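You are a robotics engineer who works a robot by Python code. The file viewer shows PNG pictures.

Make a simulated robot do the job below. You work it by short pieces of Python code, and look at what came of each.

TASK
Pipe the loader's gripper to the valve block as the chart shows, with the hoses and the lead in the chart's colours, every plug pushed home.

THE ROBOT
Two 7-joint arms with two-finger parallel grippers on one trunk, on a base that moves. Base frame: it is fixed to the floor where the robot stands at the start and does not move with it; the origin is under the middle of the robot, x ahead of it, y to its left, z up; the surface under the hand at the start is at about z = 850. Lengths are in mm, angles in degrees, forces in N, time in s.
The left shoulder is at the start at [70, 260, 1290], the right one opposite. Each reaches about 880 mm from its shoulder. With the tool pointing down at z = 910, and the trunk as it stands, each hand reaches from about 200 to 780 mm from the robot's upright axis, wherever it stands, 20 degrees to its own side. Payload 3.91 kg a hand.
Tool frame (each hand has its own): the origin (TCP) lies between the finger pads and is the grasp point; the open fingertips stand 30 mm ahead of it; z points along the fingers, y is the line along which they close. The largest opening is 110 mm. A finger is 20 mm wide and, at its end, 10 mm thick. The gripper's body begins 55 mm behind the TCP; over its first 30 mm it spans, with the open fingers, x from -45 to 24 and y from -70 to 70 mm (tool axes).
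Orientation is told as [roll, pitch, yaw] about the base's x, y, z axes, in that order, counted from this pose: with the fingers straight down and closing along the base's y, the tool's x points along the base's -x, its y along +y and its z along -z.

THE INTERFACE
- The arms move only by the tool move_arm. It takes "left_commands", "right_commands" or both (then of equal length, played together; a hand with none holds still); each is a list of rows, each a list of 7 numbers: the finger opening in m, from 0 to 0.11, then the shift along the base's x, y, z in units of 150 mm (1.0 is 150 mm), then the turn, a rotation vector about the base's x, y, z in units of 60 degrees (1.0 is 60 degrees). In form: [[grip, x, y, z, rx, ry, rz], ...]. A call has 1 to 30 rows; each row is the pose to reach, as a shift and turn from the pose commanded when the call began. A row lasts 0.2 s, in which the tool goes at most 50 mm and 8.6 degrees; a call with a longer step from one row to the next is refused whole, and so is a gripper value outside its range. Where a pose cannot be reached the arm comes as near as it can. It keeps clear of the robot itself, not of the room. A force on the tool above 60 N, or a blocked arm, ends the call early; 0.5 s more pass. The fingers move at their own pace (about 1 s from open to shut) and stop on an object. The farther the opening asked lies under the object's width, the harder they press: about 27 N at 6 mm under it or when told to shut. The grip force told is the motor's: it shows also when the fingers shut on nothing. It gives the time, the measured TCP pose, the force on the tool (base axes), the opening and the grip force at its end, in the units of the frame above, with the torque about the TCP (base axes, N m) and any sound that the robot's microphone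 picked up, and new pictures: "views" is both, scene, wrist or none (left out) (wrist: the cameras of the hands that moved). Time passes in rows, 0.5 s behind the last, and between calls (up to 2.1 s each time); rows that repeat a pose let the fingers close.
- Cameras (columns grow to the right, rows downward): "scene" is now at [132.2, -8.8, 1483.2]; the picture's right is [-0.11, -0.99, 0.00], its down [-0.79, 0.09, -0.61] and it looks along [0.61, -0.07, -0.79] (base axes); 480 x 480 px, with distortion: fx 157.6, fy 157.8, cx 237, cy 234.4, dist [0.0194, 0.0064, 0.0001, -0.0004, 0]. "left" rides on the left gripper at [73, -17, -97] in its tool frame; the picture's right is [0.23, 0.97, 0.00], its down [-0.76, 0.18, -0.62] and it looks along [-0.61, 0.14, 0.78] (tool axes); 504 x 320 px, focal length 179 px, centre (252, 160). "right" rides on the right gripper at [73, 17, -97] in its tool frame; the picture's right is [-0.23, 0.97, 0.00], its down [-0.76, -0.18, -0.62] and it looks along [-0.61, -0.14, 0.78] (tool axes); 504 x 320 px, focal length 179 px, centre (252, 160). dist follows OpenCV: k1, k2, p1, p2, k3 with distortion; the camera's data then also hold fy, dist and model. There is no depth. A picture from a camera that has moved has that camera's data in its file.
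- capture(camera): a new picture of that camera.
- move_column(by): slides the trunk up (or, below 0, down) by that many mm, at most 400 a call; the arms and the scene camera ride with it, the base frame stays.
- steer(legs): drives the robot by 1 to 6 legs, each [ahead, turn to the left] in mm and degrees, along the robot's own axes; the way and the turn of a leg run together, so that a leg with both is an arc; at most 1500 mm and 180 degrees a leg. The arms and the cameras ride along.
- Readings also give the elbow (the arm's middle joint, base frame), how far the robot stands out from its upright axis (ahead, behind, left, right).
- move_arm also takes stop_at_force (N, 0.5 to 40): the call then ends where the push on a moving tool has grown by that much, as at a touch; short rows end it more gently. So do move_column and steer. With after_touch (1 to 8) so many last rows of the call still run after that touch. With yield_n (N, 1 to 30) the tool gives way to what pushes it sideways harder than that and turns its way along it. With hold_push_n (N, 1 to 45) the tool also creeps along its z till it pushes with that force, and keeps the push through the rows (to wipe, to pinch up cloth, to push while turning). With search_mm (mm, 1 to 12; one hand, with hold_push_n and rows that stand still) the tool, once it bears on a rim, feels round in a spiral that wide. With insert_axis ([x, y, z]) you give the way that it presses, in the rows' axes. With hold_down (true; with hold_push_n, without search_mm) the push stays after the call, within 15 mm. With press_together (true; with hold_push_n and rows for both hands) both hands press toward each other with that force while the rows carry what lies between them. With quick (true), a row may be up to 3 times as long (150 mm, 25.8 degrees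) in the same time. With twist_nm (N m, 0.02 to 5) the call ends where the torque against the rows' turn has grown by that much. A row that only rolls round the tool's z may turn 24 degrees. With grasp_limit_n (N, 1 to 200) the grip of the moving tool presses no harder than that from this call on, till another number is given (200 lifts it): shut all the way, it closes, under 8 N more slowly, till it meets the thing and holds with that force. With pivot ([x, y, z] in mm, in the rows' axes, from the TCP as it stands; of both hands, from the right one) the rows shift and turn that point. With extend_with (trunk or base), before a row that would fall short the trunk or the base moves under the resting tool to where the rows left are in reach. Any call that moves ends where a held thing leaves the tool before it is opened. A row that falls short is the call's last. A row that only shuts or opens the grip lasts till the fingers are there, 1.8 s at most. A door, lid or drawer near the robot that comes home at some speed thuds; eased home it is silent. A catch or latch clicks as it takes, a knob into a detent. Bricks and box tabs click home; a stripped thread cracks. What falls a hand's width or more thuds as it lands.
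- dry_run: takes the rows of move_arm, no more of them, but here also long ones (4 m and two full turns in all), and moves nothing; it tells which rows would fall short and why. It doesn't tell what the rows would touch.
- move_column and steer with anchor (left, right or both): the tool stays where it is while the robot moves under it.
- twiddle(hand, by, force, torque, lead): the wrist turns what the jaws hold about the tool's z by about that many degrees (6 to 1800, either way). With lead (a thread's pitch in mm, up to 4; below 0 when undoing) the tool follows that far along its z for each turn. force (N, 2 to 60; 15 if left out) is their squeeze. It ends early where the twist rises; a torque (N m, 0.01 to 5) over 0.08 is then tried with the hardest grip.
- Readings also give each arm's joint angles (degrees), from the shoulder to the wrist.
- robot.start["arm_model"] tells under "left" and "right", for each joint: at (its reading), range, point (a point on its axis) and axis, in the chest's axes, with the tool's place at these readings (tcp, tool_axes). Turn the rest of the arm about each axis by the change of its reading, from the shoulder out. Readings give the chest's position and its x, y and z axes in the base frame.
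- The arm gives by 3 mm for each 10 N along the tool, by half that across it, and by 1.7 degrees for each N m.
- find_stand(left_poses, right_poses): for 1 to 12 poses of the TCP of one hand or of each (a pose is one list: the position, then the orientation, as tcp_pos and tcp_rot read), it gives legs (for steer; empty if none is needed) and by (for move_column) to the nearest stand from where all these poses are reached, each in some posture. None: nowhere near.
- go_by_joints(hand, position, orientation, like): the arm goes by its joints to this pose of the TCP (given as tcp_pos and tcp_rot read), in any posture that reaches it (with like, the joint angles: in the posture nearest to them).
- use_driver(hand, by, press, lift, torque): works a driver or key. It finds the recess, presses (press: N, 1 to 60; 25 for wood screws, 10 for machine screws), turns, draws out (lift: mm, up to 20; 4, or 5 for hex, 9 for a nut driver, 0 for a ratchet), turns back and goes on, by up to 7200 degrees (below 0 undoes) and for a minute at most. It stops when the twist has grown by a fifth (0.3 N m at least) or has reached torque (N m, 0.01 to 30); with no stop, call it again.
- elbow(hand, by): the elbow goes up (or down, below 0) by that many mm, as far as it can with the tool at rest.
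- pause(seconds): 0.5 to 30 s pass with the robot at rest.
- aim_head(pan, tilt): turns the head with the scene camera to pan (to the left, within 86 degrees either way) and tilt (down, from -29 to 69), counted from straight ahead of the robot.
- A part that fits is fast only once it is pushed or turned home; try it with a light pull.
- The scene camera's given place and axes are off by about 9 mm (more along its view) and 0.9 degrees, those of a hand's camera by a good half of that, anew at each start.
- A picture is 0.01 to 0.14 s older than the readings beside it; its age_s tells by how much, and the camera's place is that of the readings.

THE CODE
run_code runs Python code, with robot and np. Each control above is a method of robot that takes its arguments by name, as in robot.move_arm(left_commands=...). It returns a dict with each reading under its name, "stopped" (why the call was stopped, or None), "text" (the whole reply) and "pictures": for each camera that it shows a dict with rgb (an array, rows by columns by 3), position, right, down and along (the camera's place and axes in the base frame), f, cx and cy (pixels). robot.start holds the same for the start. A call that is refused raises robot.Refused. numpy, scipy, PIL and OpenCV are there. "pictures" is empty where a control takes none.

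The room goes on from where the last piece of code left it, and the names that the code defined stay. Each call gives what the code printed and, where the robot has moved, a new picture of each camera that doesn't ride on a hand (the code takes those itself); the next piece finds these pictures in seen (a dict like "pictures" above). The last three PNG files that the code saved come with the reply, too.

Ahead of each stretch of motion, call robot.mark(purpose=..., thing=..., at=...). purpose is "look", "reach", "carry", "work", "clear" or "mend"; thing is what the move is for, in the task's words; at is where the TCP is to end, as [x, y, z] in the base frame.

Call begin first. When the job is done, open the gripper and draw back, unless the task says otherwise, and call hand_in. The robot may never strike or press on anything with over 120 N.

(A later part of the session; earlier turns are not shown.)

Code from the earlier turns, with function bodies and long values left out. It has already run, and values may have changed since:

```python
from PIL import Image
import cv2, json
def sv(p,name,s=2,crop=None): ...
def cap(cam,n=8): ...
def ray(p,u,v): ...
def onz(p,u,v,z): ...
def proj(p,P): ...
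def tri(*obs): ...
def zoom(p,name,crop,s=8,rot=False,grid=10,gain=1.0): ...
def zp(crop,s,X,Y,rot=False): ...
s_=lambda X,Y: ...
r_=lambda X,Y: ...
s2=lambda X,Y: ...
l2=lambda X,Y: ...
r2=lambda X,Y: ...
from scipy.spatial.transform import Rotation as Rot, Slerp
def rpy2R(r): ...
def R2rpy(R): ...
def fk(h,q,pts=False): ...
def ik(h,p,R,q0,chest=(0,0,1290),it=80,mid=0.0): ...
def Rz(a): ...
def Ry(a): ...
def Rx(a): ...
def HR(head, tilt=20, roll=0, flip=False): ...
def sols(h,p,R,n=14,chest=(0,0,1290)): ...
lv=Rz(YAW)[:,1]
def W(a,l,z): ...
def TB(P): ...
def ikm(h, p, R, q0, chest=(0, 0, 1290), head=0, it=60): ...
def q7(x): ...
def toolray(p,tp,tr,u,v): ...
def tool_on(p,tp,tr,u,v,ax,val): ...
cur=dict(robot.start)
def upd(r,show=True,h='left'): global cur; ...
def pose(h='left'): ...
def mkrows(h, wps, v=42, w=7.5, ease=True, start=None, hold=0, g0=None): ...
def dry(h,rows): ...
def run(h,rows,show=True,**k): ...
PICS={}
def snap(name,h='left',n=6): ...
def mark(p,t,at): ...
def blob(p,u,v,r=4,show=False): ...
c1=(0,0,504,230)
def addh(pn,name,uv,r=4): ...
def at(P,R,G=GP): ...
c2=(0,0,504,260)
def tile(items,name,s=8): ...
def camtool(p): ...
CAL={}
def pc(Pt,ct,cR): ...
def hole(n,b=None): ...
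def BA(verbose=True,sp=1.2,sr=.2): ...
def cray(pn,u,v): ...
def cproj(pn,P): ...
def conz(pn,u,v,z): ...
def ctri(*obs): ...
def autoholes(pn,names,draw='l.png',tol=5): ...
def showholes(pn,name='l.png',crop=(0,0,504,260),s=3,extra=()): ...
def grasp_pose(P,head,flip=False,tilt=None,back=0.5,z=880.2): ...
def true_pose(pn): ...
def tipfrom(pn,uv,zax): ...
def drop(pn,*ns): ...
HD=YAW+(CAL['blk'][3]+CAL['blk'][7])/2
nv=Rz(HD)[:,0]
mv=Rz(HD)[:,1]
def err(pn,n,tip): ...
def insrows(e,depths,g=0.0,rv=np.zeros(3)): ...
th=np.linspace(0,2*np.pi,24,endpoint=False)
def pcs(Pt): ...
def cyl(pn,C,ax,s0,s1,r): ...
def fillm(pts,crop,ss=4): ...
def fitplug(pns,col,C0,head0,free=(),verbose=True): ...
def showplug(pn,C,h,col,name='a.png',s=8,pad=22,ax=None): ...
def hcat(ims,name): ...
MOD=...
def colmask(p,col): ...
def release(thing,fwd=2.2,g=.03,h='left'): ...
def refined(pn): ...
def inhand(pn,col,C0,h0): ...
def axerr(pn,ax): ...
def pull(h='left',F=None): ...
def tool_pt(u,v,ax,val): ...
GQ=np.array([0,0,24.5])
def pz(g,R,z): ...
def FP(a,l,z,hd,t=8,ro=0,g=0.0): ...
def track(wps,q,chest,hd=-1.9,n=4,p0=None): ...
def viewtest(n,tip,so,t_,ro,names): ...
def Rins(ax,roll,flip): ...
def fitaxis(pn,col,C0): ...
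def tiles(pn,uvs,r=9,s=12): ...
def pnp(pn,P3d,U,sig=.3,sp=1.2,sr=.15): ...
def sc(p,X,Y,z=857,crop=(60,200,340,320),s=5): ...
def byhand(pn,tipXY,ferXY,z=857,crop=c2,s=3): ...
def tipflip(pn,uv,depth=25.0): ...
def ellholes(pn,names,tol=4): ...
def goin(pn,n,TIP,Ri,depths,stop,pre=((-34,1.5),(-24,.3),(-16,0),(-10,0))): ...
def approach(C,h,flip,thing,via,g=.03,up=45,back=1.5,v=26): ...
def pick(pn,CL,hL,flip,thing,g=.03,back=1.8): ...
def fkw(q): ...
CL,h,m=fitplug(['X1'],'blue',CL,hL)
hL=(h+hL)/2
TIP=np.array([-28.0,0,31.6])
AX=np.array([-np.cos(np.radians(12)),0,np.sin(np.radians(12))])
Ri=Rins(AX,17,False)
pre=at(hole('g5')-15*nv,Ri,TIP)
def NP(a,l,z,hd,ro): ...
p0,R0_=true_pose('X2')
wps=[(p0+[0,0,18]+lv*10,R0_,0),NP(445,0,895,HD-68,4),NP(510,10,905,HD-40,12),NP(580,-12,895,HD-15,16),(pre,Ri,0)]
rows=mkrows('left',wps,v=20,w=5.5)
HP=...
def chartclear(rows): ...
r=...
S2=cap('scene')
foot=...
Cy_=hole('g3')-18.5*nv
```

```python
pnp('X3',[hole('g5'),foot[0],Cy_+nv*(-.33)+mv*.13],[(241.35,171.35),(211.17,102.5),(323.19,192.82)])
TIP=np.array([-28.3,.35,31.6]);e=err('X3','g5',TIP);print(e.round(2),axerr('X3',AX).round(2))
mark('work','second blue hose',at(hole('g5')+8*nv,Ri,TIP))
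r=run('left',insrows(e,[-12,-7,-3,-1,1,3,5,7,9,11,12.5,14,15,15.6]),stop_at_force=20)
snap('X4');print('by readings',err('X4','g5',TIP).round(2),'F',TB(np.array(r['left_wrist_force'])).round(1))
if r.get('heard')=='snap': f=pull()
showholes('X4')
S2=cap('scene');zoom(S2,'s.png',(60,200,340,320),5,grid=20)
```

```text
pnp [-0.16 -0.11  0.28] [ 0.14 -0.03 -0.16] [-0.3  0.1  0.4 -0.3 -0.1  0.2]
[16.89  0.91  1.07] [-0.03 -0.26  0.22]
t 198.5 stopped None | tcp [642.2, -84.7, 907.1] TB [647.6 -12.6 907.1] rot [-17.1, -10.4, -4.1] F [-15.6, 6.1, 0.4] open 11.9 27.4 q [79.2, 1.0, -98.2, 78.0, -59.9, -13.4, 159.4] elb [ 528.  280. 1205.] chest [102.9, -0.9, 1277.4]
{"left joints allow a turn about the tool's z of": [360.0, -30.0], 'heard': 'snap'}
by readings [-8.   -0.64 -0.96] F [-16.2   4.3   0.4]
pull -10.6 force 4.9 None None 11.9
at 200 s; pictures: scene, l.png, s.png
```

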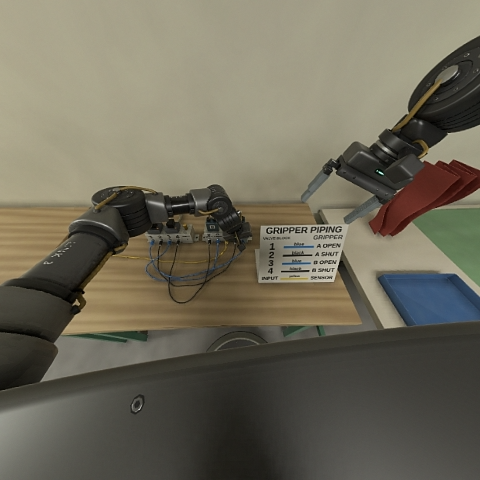

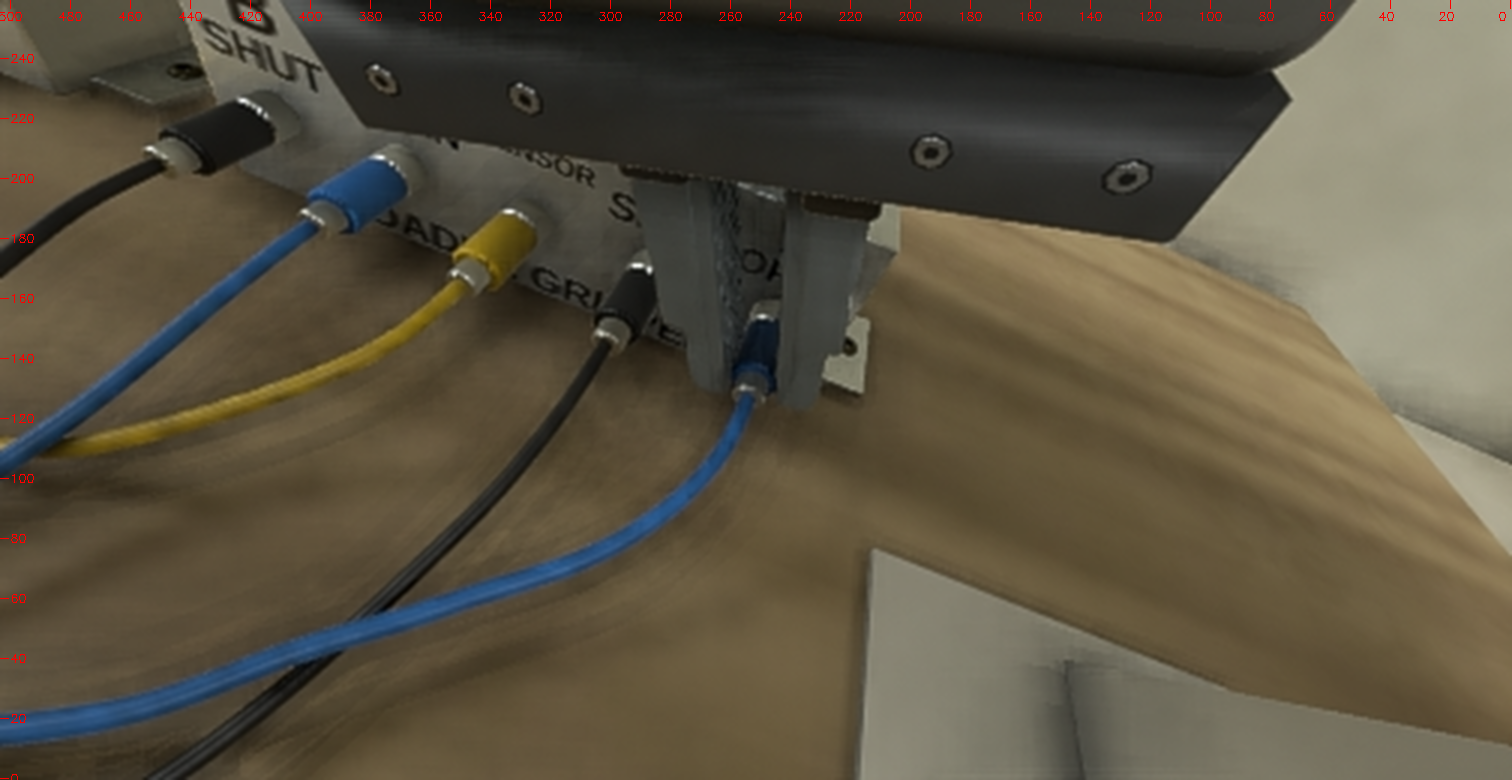

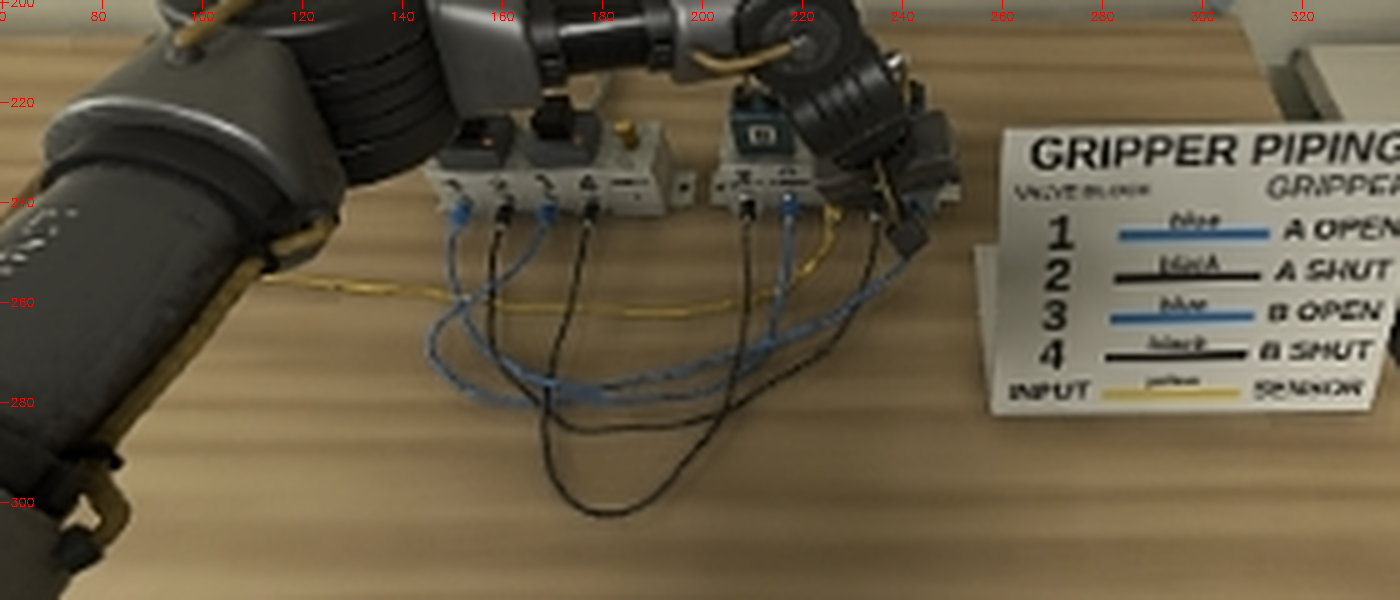

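```python
release('second blue hose',fwd=f*.35,g=.026)
CL,hL=W(624.1,585.5,856),76.3
p0,R0_=pose();pg,Rg=grasp_pose(CL,hL,True,back=1.5,z=880.8)
mark('reach','yellow lead',pg)
Rm=Slerp([0,1],Rot.from_matrix([R0_,Rg]))
rows=mkrows('left',[(p0-nv*9+R0_@[0,0,-24],R0_,.026),(W(605,90,975),Rm(.15).as_matrix(),.03),(W(595,400,980),Rm(.75).as_matrix(),.03),(pg+[0,0,45],Rg,.03)],v=40,w=7.5)
d=dry('left',rows);print(chartclear(rows)[:8])
if 'every row' in d['text']:
    r=run('left',rows)
    snap('Y1');showholes('Y1',extra=[cproj('Y1',CL)]);zoom(PICS['Y1'],'a.png',(225,80,275,150),10,rot=True)
```

```text
19 rows: every row is in reach
[23, 39, 68, 103, 133, 163, 195, 228]
t 204.9 stopped None | tcp [687.2, 506.7, 925.4] TB [626.4 580.1 925.4] rot [-0.3, 11.9, -103.8] F [-0.1, -0.8, 0.0] open 30.2 0.1 q [96.7, 46.2, -127.5, 73.0, -63.6, 2.2, 16.5] elb [ 414.  553. 1293.] chest [103.7, -1.7, 1278.1]
{"left joints allow a turn about the tool's z of": [190.0, -160.0]}
at 205 s; pictures: scene, l.png, a.png
```

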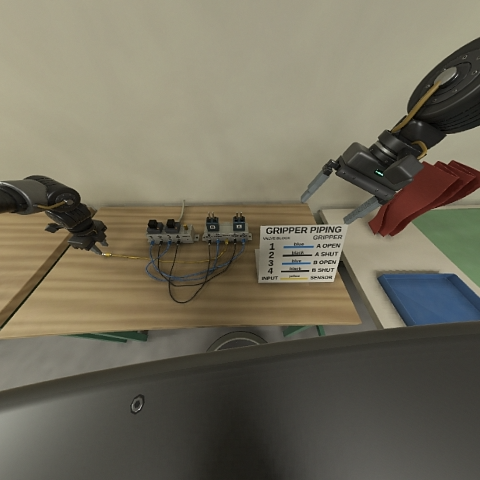

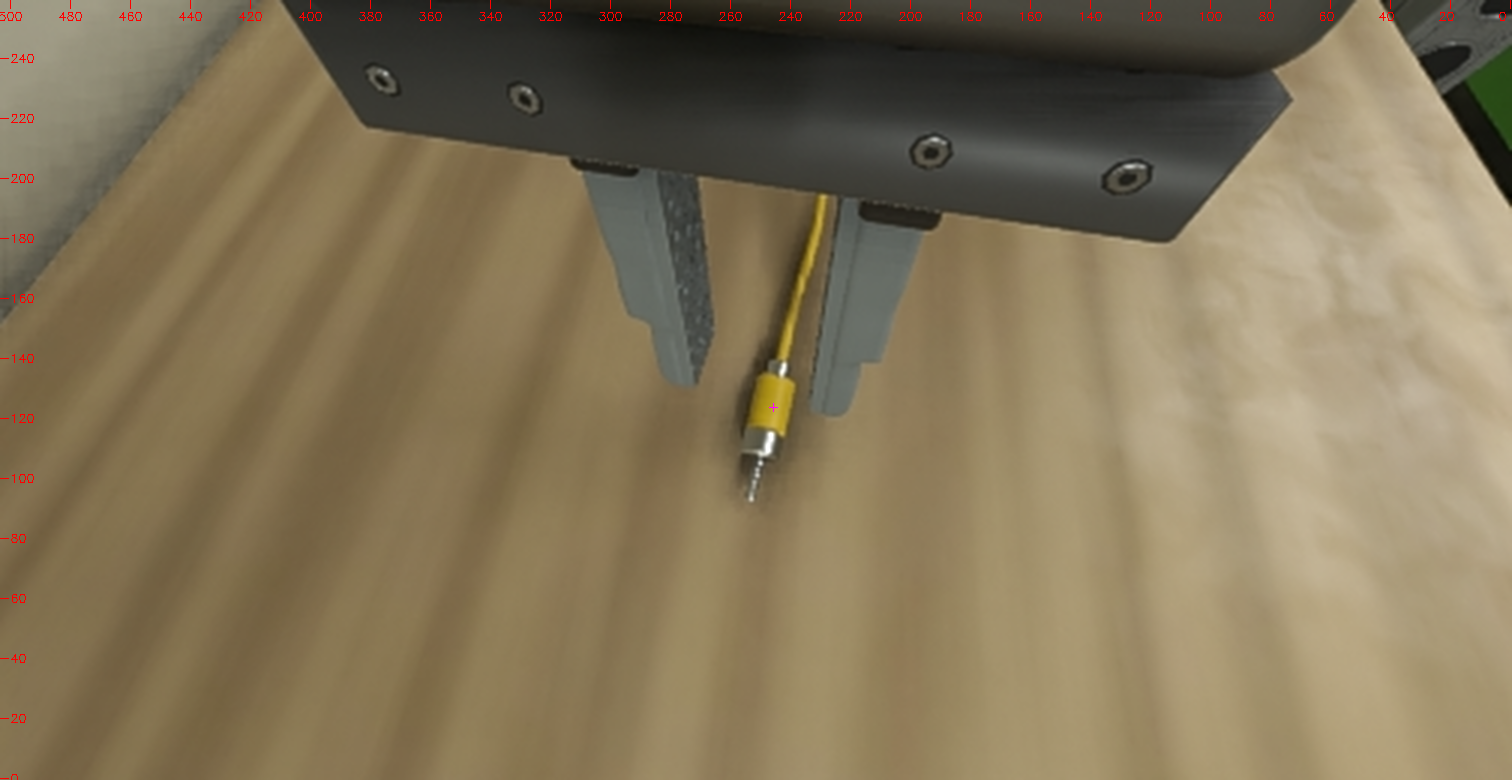

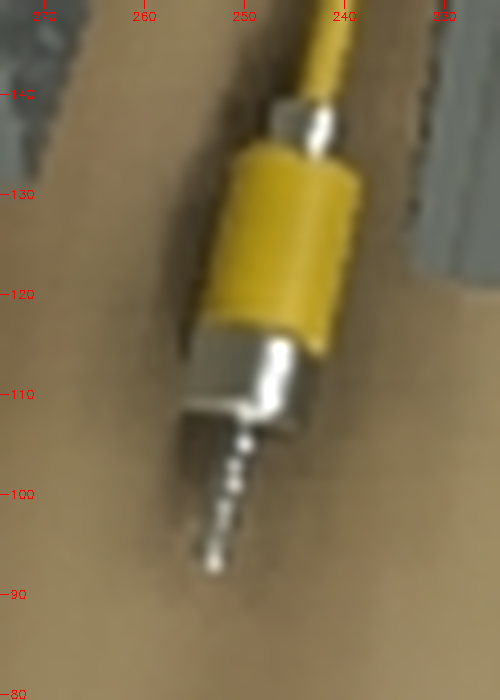

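```python
CL,hL=byhand('Y1',(253,92.5),(243.6,138.8),856.8,crop=(504,320,504,320),s=1) if False else byhand('Y1',(213,572),(305,103),856.8,crop=(225,80,275,150),s=10)
r=pick('Y1',CL,hL,True,'yellow lead',back=2.0)
snap('Y2')
TIP,AX=tipflip('Y2',(260,94));Ri=Rins(AX,0,True);Rv=HR(HD,14,0,True);pv=at(hole('I')-41*nv+[0,0,8],Rv,TIP)
mark('carry','yellow lead',at(hole('I')+13.6*nv,Ri,TIP))
p0,R0_=pose()
wps=[(p0+[0,0,20]-lv*5,R0_,0),FP(605,490,925,HD+55,12),FP(598,390,935,HD+20,13),FP(596,300,925,HD+2,14)]
rows=mkrows('left',wps,v=22,w=6);d=dry('left',rows)
if r and cur['left_opening']>10 and 'every row' in d['text']:
    r=run('left',rows)
    if not r['stopped']:
        r=run('left',mkrows('left',[FP(596,255,908,HD,14),(pv,Rv,0)],v=6,w=3,ease=False),stop_at_force=5)
    snap('Y3')
    tile([(PICS['Y2'],(235,82,280,160)),(PICS['Y3'],(235,82,280,160))],'a.png',10)
    showholes('Y3','b.png',(60,0,420,220),4,extra=[cproj('Y3',hole('I'))])
    S2=cap('scene');zoom(S2,'s.png',(100,200,300,320),7,grid=20)
```

```text
tip [628.8 616.9 856.8] ferr [623.7 568.3 856.8] head 77.6 len 48.8
t 206.8 stopped None | tcp [683.3, 502.8, 881.0] TB [623.  575.8 881. ] rot [0.0, 12.1, -102.3] F [0.1, 0.8, 3.2] open 30.1 0.1 q [89.7, 45.7, -124.1, 70.3, -60.9, -0.8, 17.1] elb [ 417.  550. 1261.] chest [103.5, -2.0, 1278.2]
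{'left_mean force': [-0.38, 0.47, 1.53], 'right_mean force': [-0.34, -0.08, 0.38], "left joints allow a turn about the tool's z of": [200.0, -170.0]}
t 207.8 stopped None | tcp [682.1, 503.2, 881.7] TB [621.8 576.1 881.7] rot [0.0, 12.1, -102.3] F [-0.5, -1.4, 0.7] open 12.3 27.1 q [89.8, 45.7, -124.1, 70.2, -60.9, -0.8, 16.9] elb [ 417.  550. 1261.] chest [103.8, -1.9, 1278.1]
{"left joints allow a turn about the tool's z of": [200.0, -170.0]}
18 rows: every row is in reach
t 211.8 stopped None | tcp [619.5, 232.5, 947.6] TB [589.7 300.1 947.6] rot [-0.1, 14.3, 174.7] F [-0.8, -0.1, -0.7] open 12.3 26.8 q [99.1, 35.5, -120.4, 115.3, -60.0, -17.3, -17.2] elb [ 461.  499. 1313.] chest [106.7, -1.9, 1276.5]
{"left joints allow a turn about the tool's z of": [160.0, -190.0]}
t 215.1 stopped None | tcp [617.5, 171.5, 914.8] TB [594.5 239.3 914.8] rot [0.4, 13.7, 172.6] F [-0.2, -0.5, -0.8] open 12.3 26.5 q [93.5, 26.5, -118.9, 110.6, -59.4, -19.6, -14.5] elb [ 494.  446. 1285.] chest [106.8, -2.0, 1276.5]
{"left joints allow a turn about the tool's z of": [160.0, -190.0]}
at 215 s; pictures: scene, a.png, b.png, s.png
```

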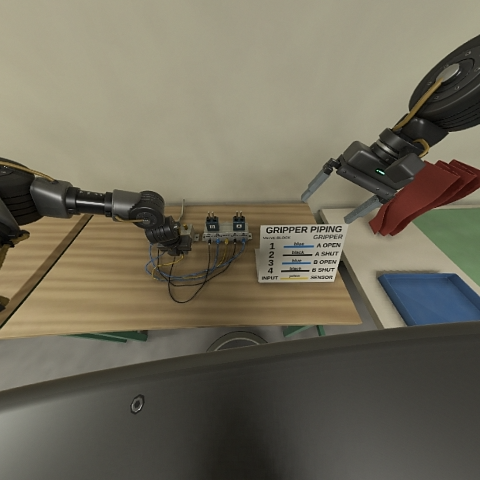

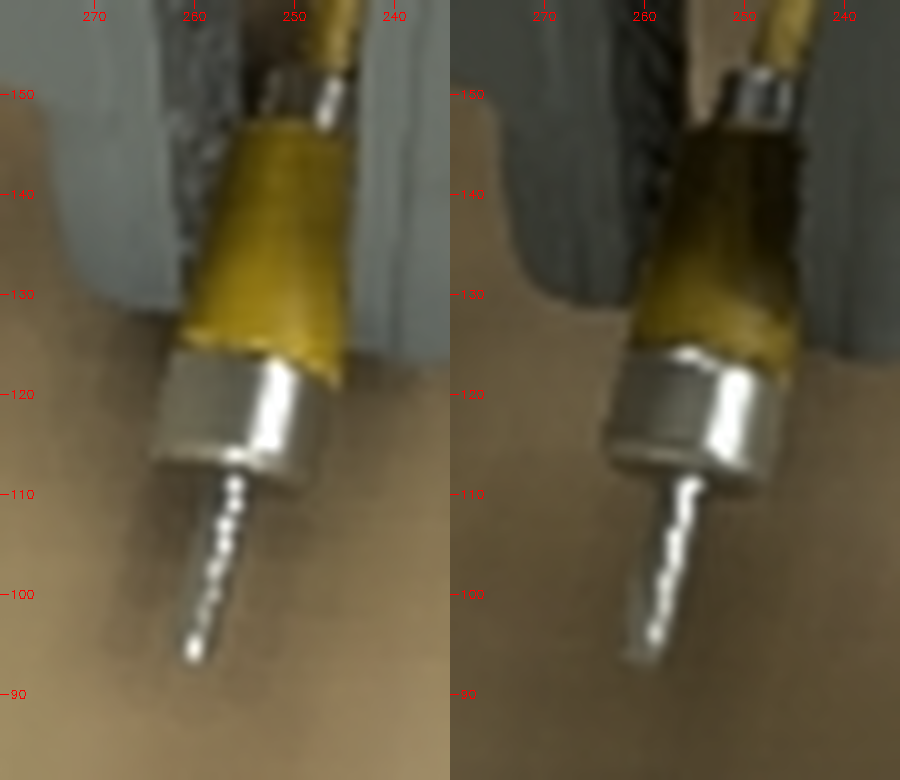

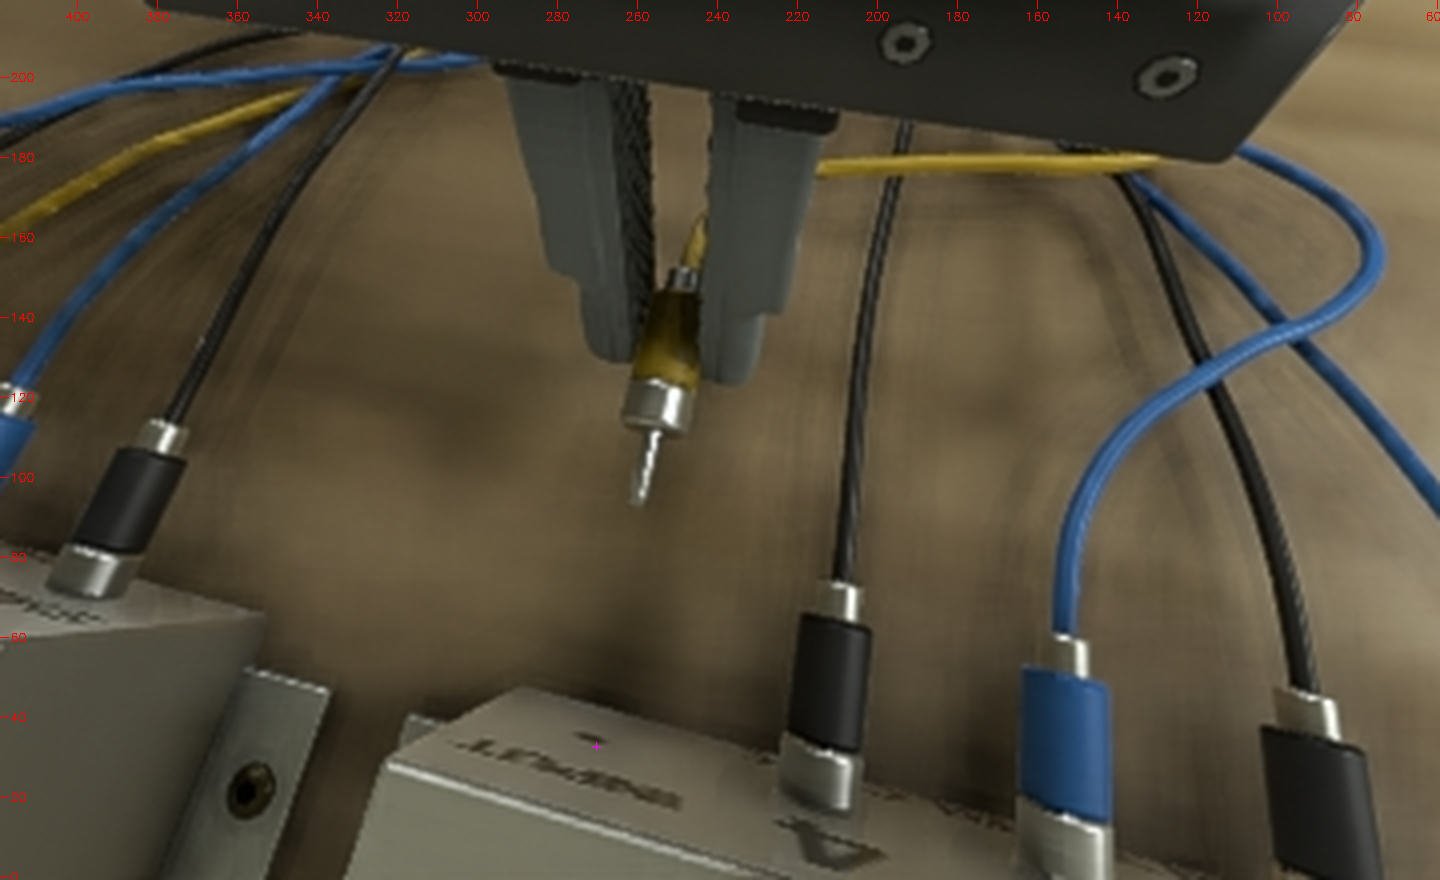

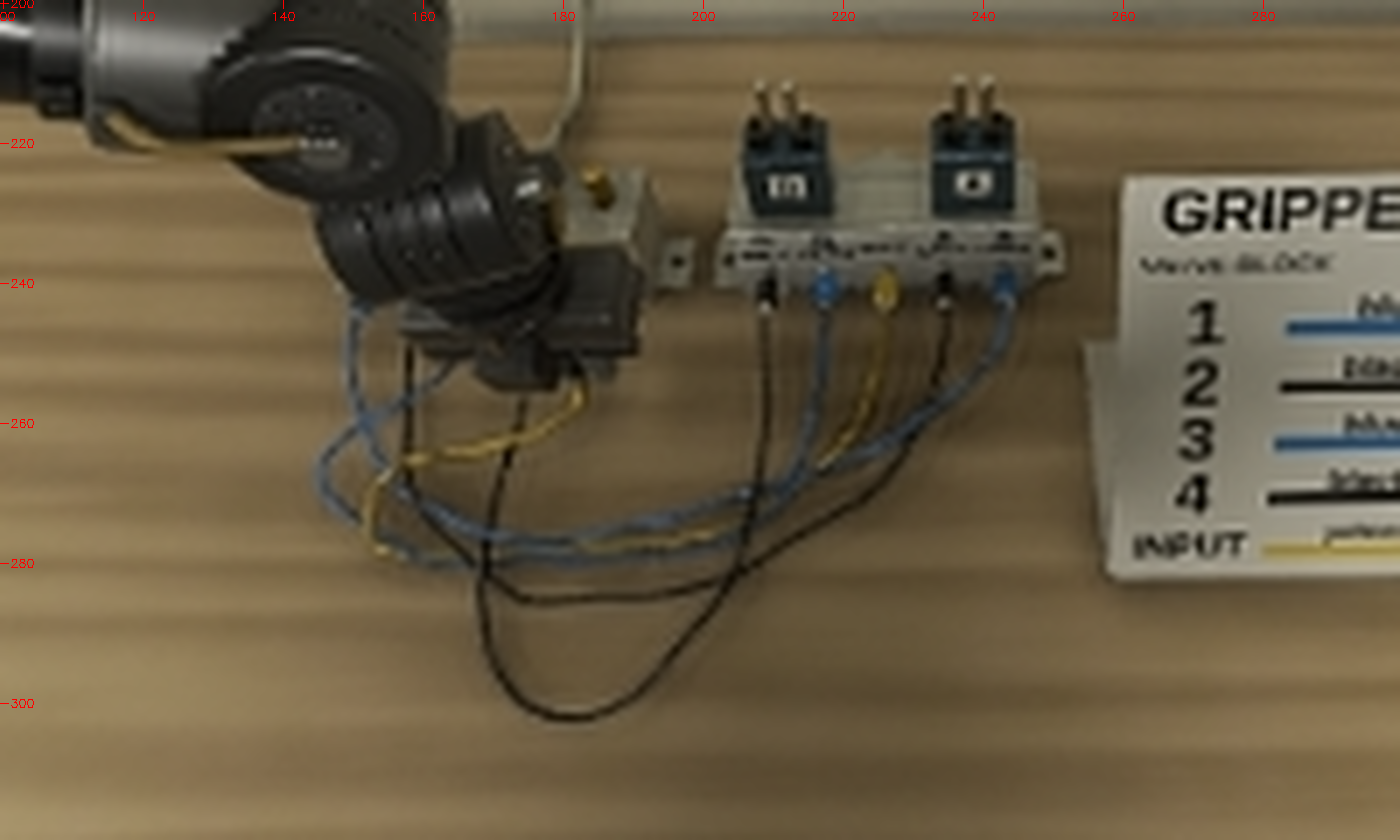

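```python
ellholes('Y3',['I']);BA(False)
print('corr',TB(true_pose('Y3')[0]-PICS['Y3']['tp']).round(2),'blue3',fitaxis('Y3','blue',hole('3')-18.3*nv))
hcat([showplug('Y3',hole(n)-18.3*nv,HD,col,'/tmp/x.png',8,pad=10) for n,col in[('g1','black'),('4','black'),('3','blue')]],'a.png')
TIP,AX=tipflip('Y2',(260.1,93.6),25.0);print(TIP);TIP[1]=.15
print('err',err('Y3','I',TIP).round(2))
Ri=Rins(AX,0,True)
mark('work','yellow lead',at(hole('I')+13.6*nv,Ri,TIP))
r=goin('Y3','I',TIP,Ri,[-6,-3,-1,.5,2,3.5,5,6.5],5,pre=((-33,4),(-24,1.2),(-16,0),(-10,0)))
snap('Y4');print('by readings',err('Y4','I',TIP).round(2), 'F',TB(np.array(r['left_wrist_force'])).round(1))
showholes('Y4')
```

```text
Y3 I [271.53  34.8 ] [1.1 1.8] 24.1
corr [0.72 0.87 0.04] blue3 (array([0.02, 0.76]), np.float64(0.2))
[35.11480665 -0.55109071 33.09600133]
err [38.9   0.8  -9.79]
t 218.5 stopped stopped in row 12 (left hand): the force on the tool changed by as much as was asked; the commanded pose now lies on the row's line, as far along as the tool got | tcp [657.6, 167.2, 907.1] TB [634.9 239.5 907.1] rot [-0.1, 12.5, 173.0] F [-1.8, 0.4, 0.6] open 12.3 27.4 q [92.9, 23.5, -119.6, 99.8, -57.2, -13.8, -20.6] elb [ 503.  428. 1282.] chest [104.6, -1.5, 1277.2]
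{"left joints allow a turn about the tool's z of": [160.0, -200.0], 'stopped in row 12 (left hand)': "the force on the tool changed by as much as was asked; the commanded pose now lies on the row's line, as far along as the tool got"}
by readings [-0.2   0.39 -1.17] F [-1.8  0.2  0.6]
at 218 s; pictures: scene, x.png, a.png, l.png
```

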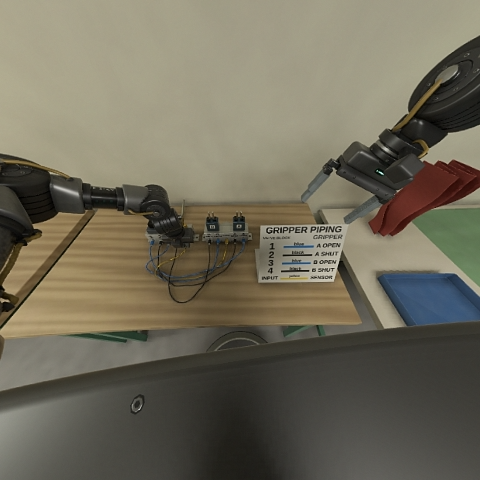

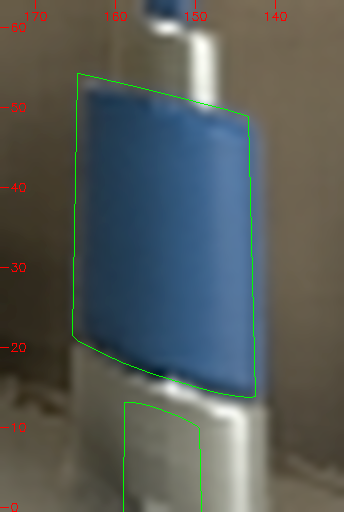

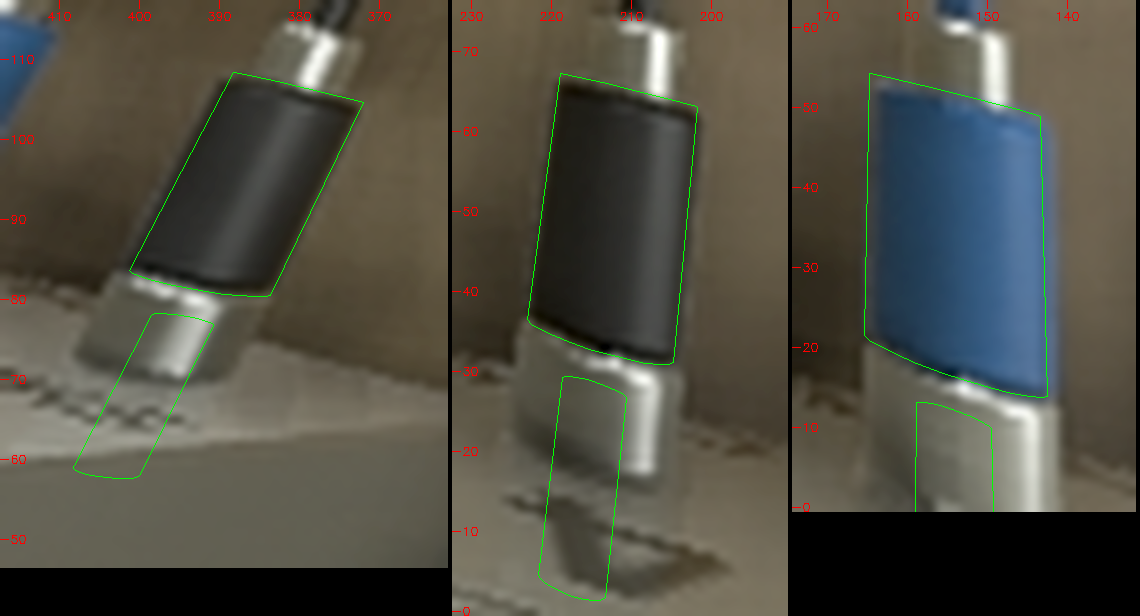

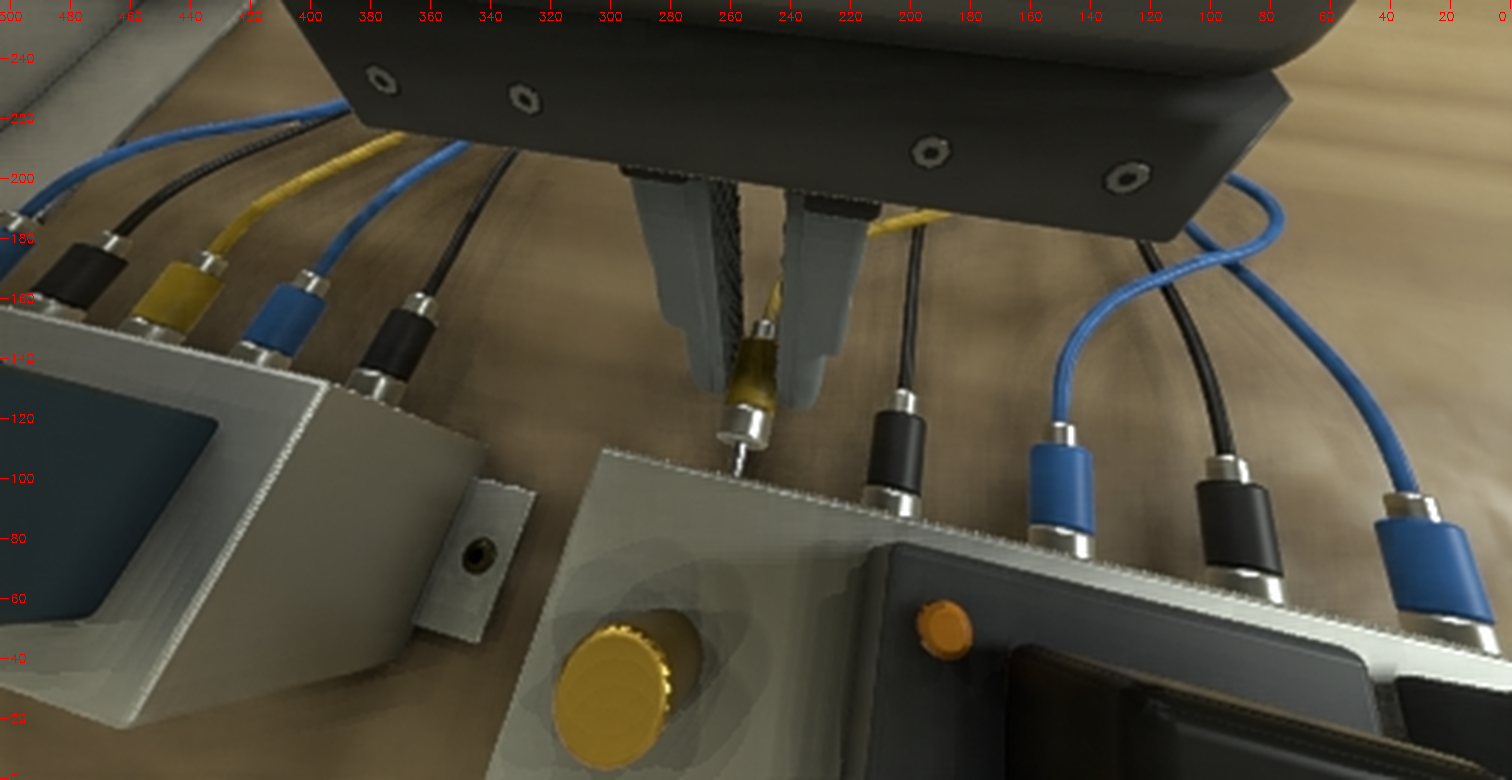

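```python
MOD['yellow'].update(L=19.5,r=6.6)
def plugpnp(pn,lst):
    CAL['ps'].pop(pn,None);P=[];U=[]
    for n,col in lst:
        C=hole(n)-18.3*nv;d,dh=fitaxis(pn,col,C);print(n,d,dh);P.append(C);U.append(cproj(pn,C+nv*d[0]+mv*d[1]))
    pnp(pn,P,U)
plugpnp('Y4',[('g2','blue'),('g3','yellow'),('3','blue'),('1','blue')])
print('err',err('Y4','I',TIP).round(2),axerr('Y4',AX).round(2))
ims=[showplug('Y4',hole(n)-18.3*nv,HD,col,'/tmp/x.png',6,pad=8) for n,col in[('g3','yellow'),('g2','blue'),('g1','black'),('4','black'),('3','blue'),('2','black')]]
hcat(ims,'a.png')
tile([(PICS['Y3'],(235,82,280,160)),(PICS['Y4'],(235,82,280,160))],'b.png',10)
```

```text
g2 [-2.29 -1.03] -2.6
g3 [-2.55 -1.1 ] 2.3
3 [-2.82  0.39] 0.7
1 [-2.18  0.16] 2.0
pnp [ 2.27 -0.08 -0.51] [ 0.09 -0.01 -0.  ] [-0.3  0.1  0.1 -0.1  0.3 -0.6 -0.1  0.2]
err [-2.47  0.4  -0.66] [ 0.05  0.4  -0.2 ]
at 218 s; pictures: a.png, t.png, b.png
```

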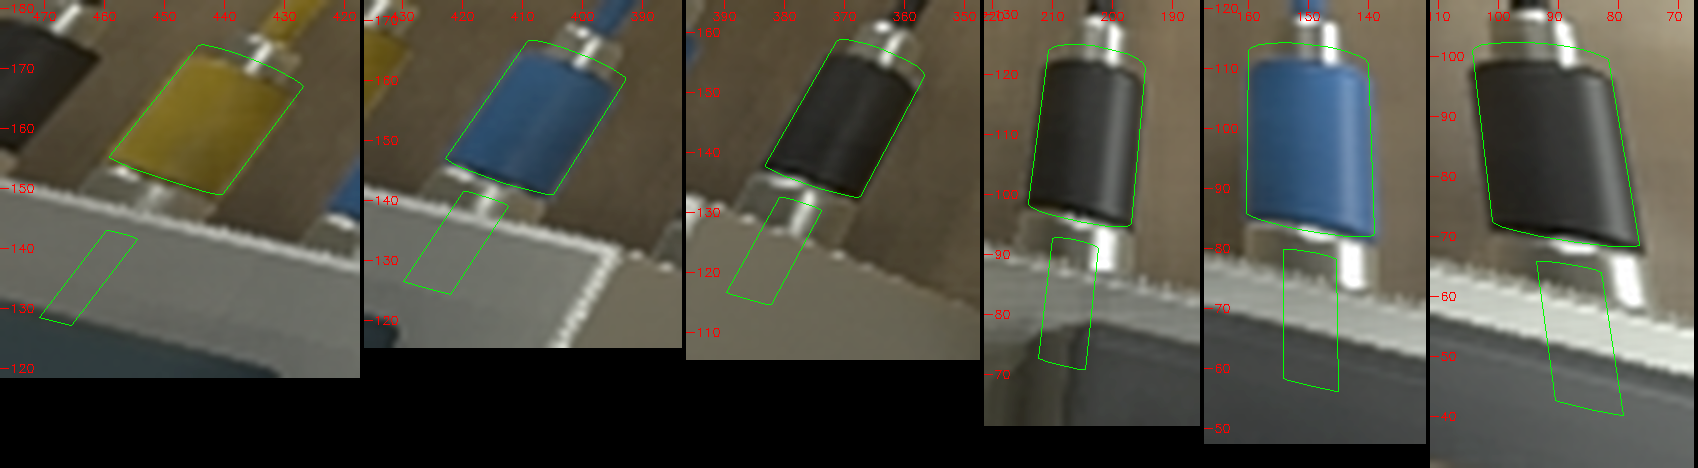

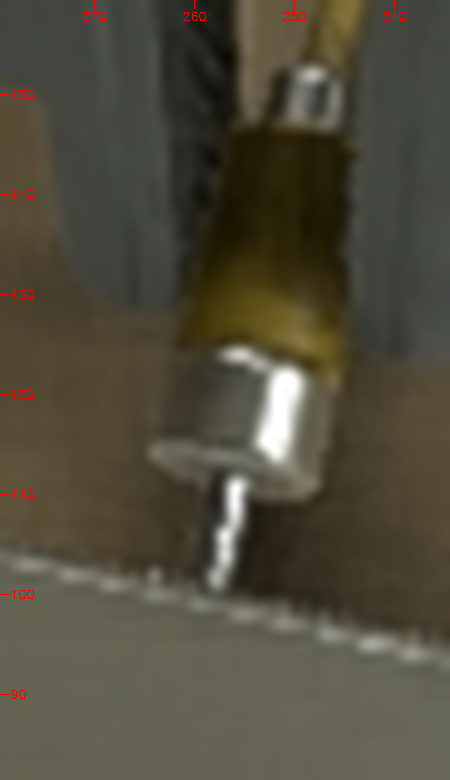

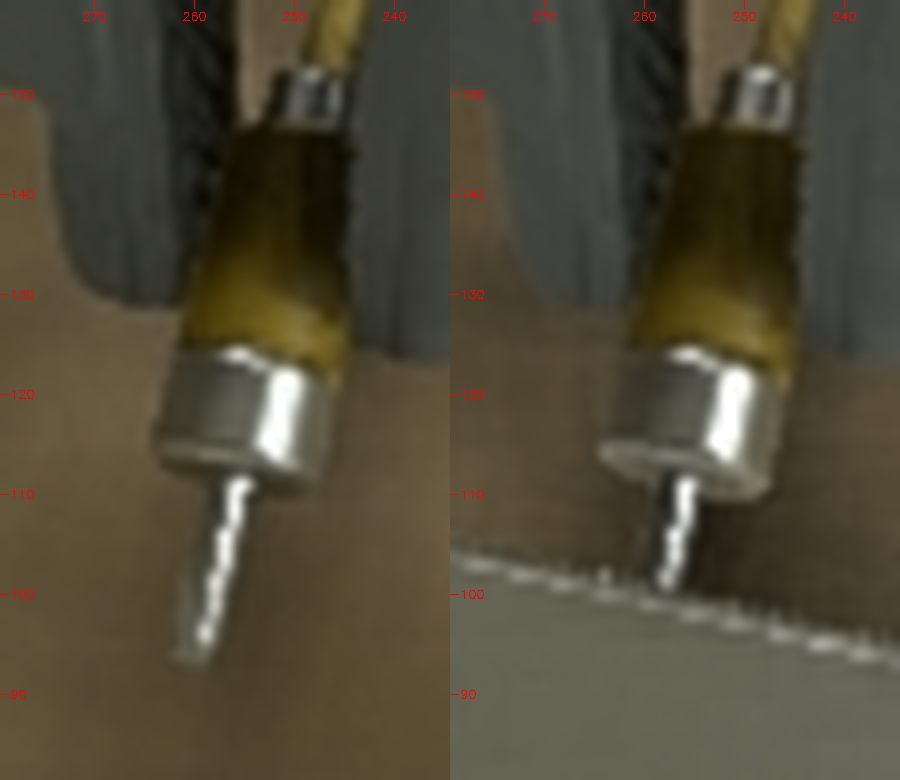

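```python
r=run('left',insrows(np.array([0,.3,-.7]),[-.5,0,1,2,3,4,5,6,7]),stop_at_force=9)
snap('Y5');print('F',TB(np.array(r['left_wrist_force'])).round(1),r['left_moment'])
plugpnp('Y5',[('g2','blue'),('g3','yellow'),('3','blue')]);print('err',err('Y5','I',TIP).round(2))
tile([(PICS['Y4'],(190,82,280,160)),(PICS['Y5'],(190,82,280,160))],'b.png',8)
```

```text
t 220.6 stopped stopped in row 8 (left hand): the force on the tool changed by as much as was asked; the commanded pose now lies on the row's line, as far along as the tool got | tcp [657.4, 167.6, 905.9] TB [634.6 239.8 905.9] rot [-0.1, 12.3, 172.8] F [-3.8, -0.8, 2.4] open 12.3 27.2 q [92.8, 23.7, -119.6, 99.4, -57.1, -13.3, -21.3] elb [ 500.  431. 1280.] chest [104.7, -1.3, 1277.0]
{"left joints allow a turn about the tool's z of": [160.0, -200.0], 'stopped in row 8 (left hand)': "the force on the tool changed by as much as was asked; the commanded pose now lies on the row's line, as far along as the tool got"}
F [-3.7 -1.2  2.4] [-0.06, 0.0, -0.05]
g2 [-2.07  0.2 ] -2.5
g3 [-1.86  0.27] -6.1
3 [-3.   -0.33] 0.3
pnp [2.68 0.3  0.22] [-0.04 -0.01 -0.21] [ 0.1  0.  -0.   0.1 -0.  -0.1]
err [-2.54 -0.01 -0.06]
at 221 s; pictures: scene, t.png, b.png
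```

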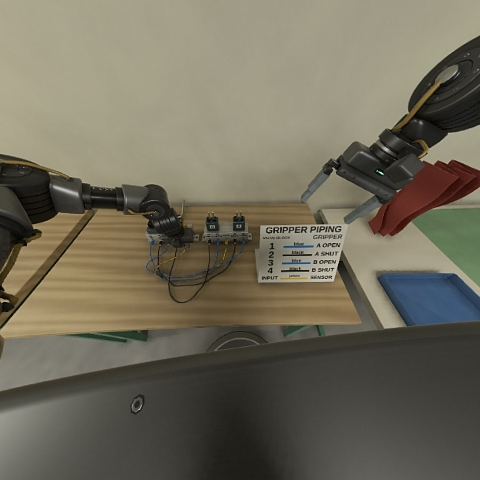

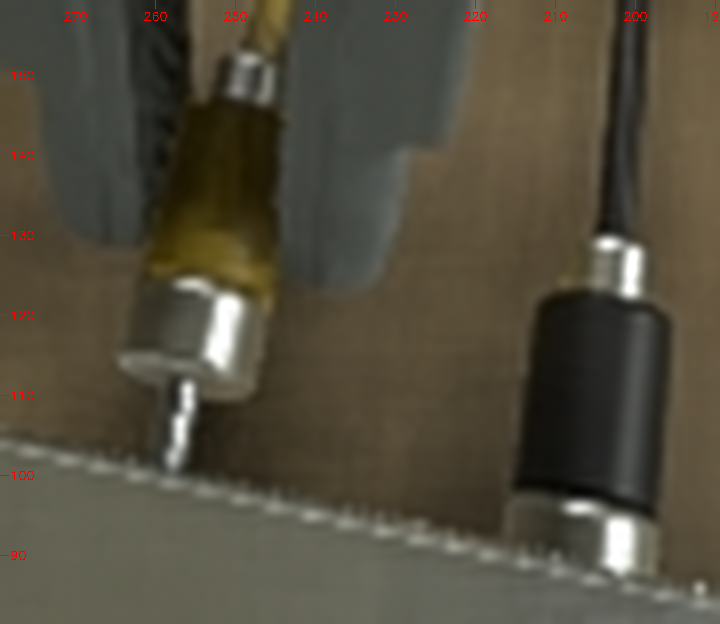

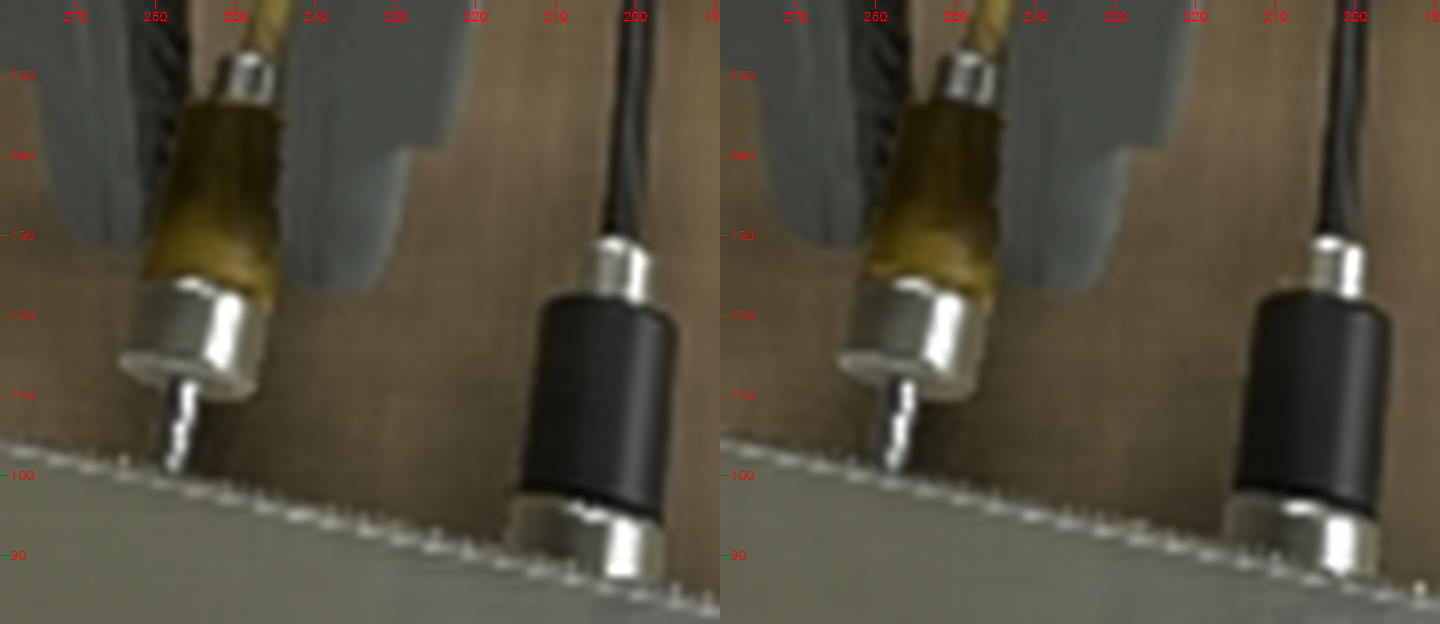

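```python
def collar(pn,tipx,pitch,col=(0,255,0),im=None,crop=(243,88,271,132),s=18):
    t=np.radians(12.1-pitch);ax=np.array([np.cos(t),0,np.sin(t)]);t0=np.radians(12.1)
    g=np.array([0,-.4,25.5])+np.array([np.cos(t0),0,np.sin(t0)])*0
    w=np.cross(ax,[0,1.,0]);tt=np.linspace(0,2*np.pi,60)
    if im is None:
        zoom(PICS[pn],'/tmp/x.png',crop,s,rot=True,gain=1.4,grid=0);im=np.array(Image.open('/tmp/x.png'))
    for sx,r in tipx:
        P=g+ax*sx+r*(np.outer(np.cos(tt),[0,1,0])+np.outer(np.sin(tt),w));q=((np.array(crop[2:])-pcs(P)-.5)*s).astype(np.int32)
        cv2.polylines(im,[q],True,col,1)
    return im
ims=[]
for pn,sx in[('U3',20.2),('Y3',21.4),('Y4',21.4)]:
    im=collar(pn,[(sx,6.5)],0);ims.append(im)
hcat(ims,'a.png')
ims=[]
for pn in('O4','Y2','Y5'):
    zoom(PICS[pn],'/tmp/x.png',(243,88,271,132),18,rot=True,gain=1.4,grid=0);ims.append(np.array(Image.open('/tmp/x.png')))
hcat(ims,'b.png')
```

```text
at 221 s; pictures: a.png, x.png, b.png
```

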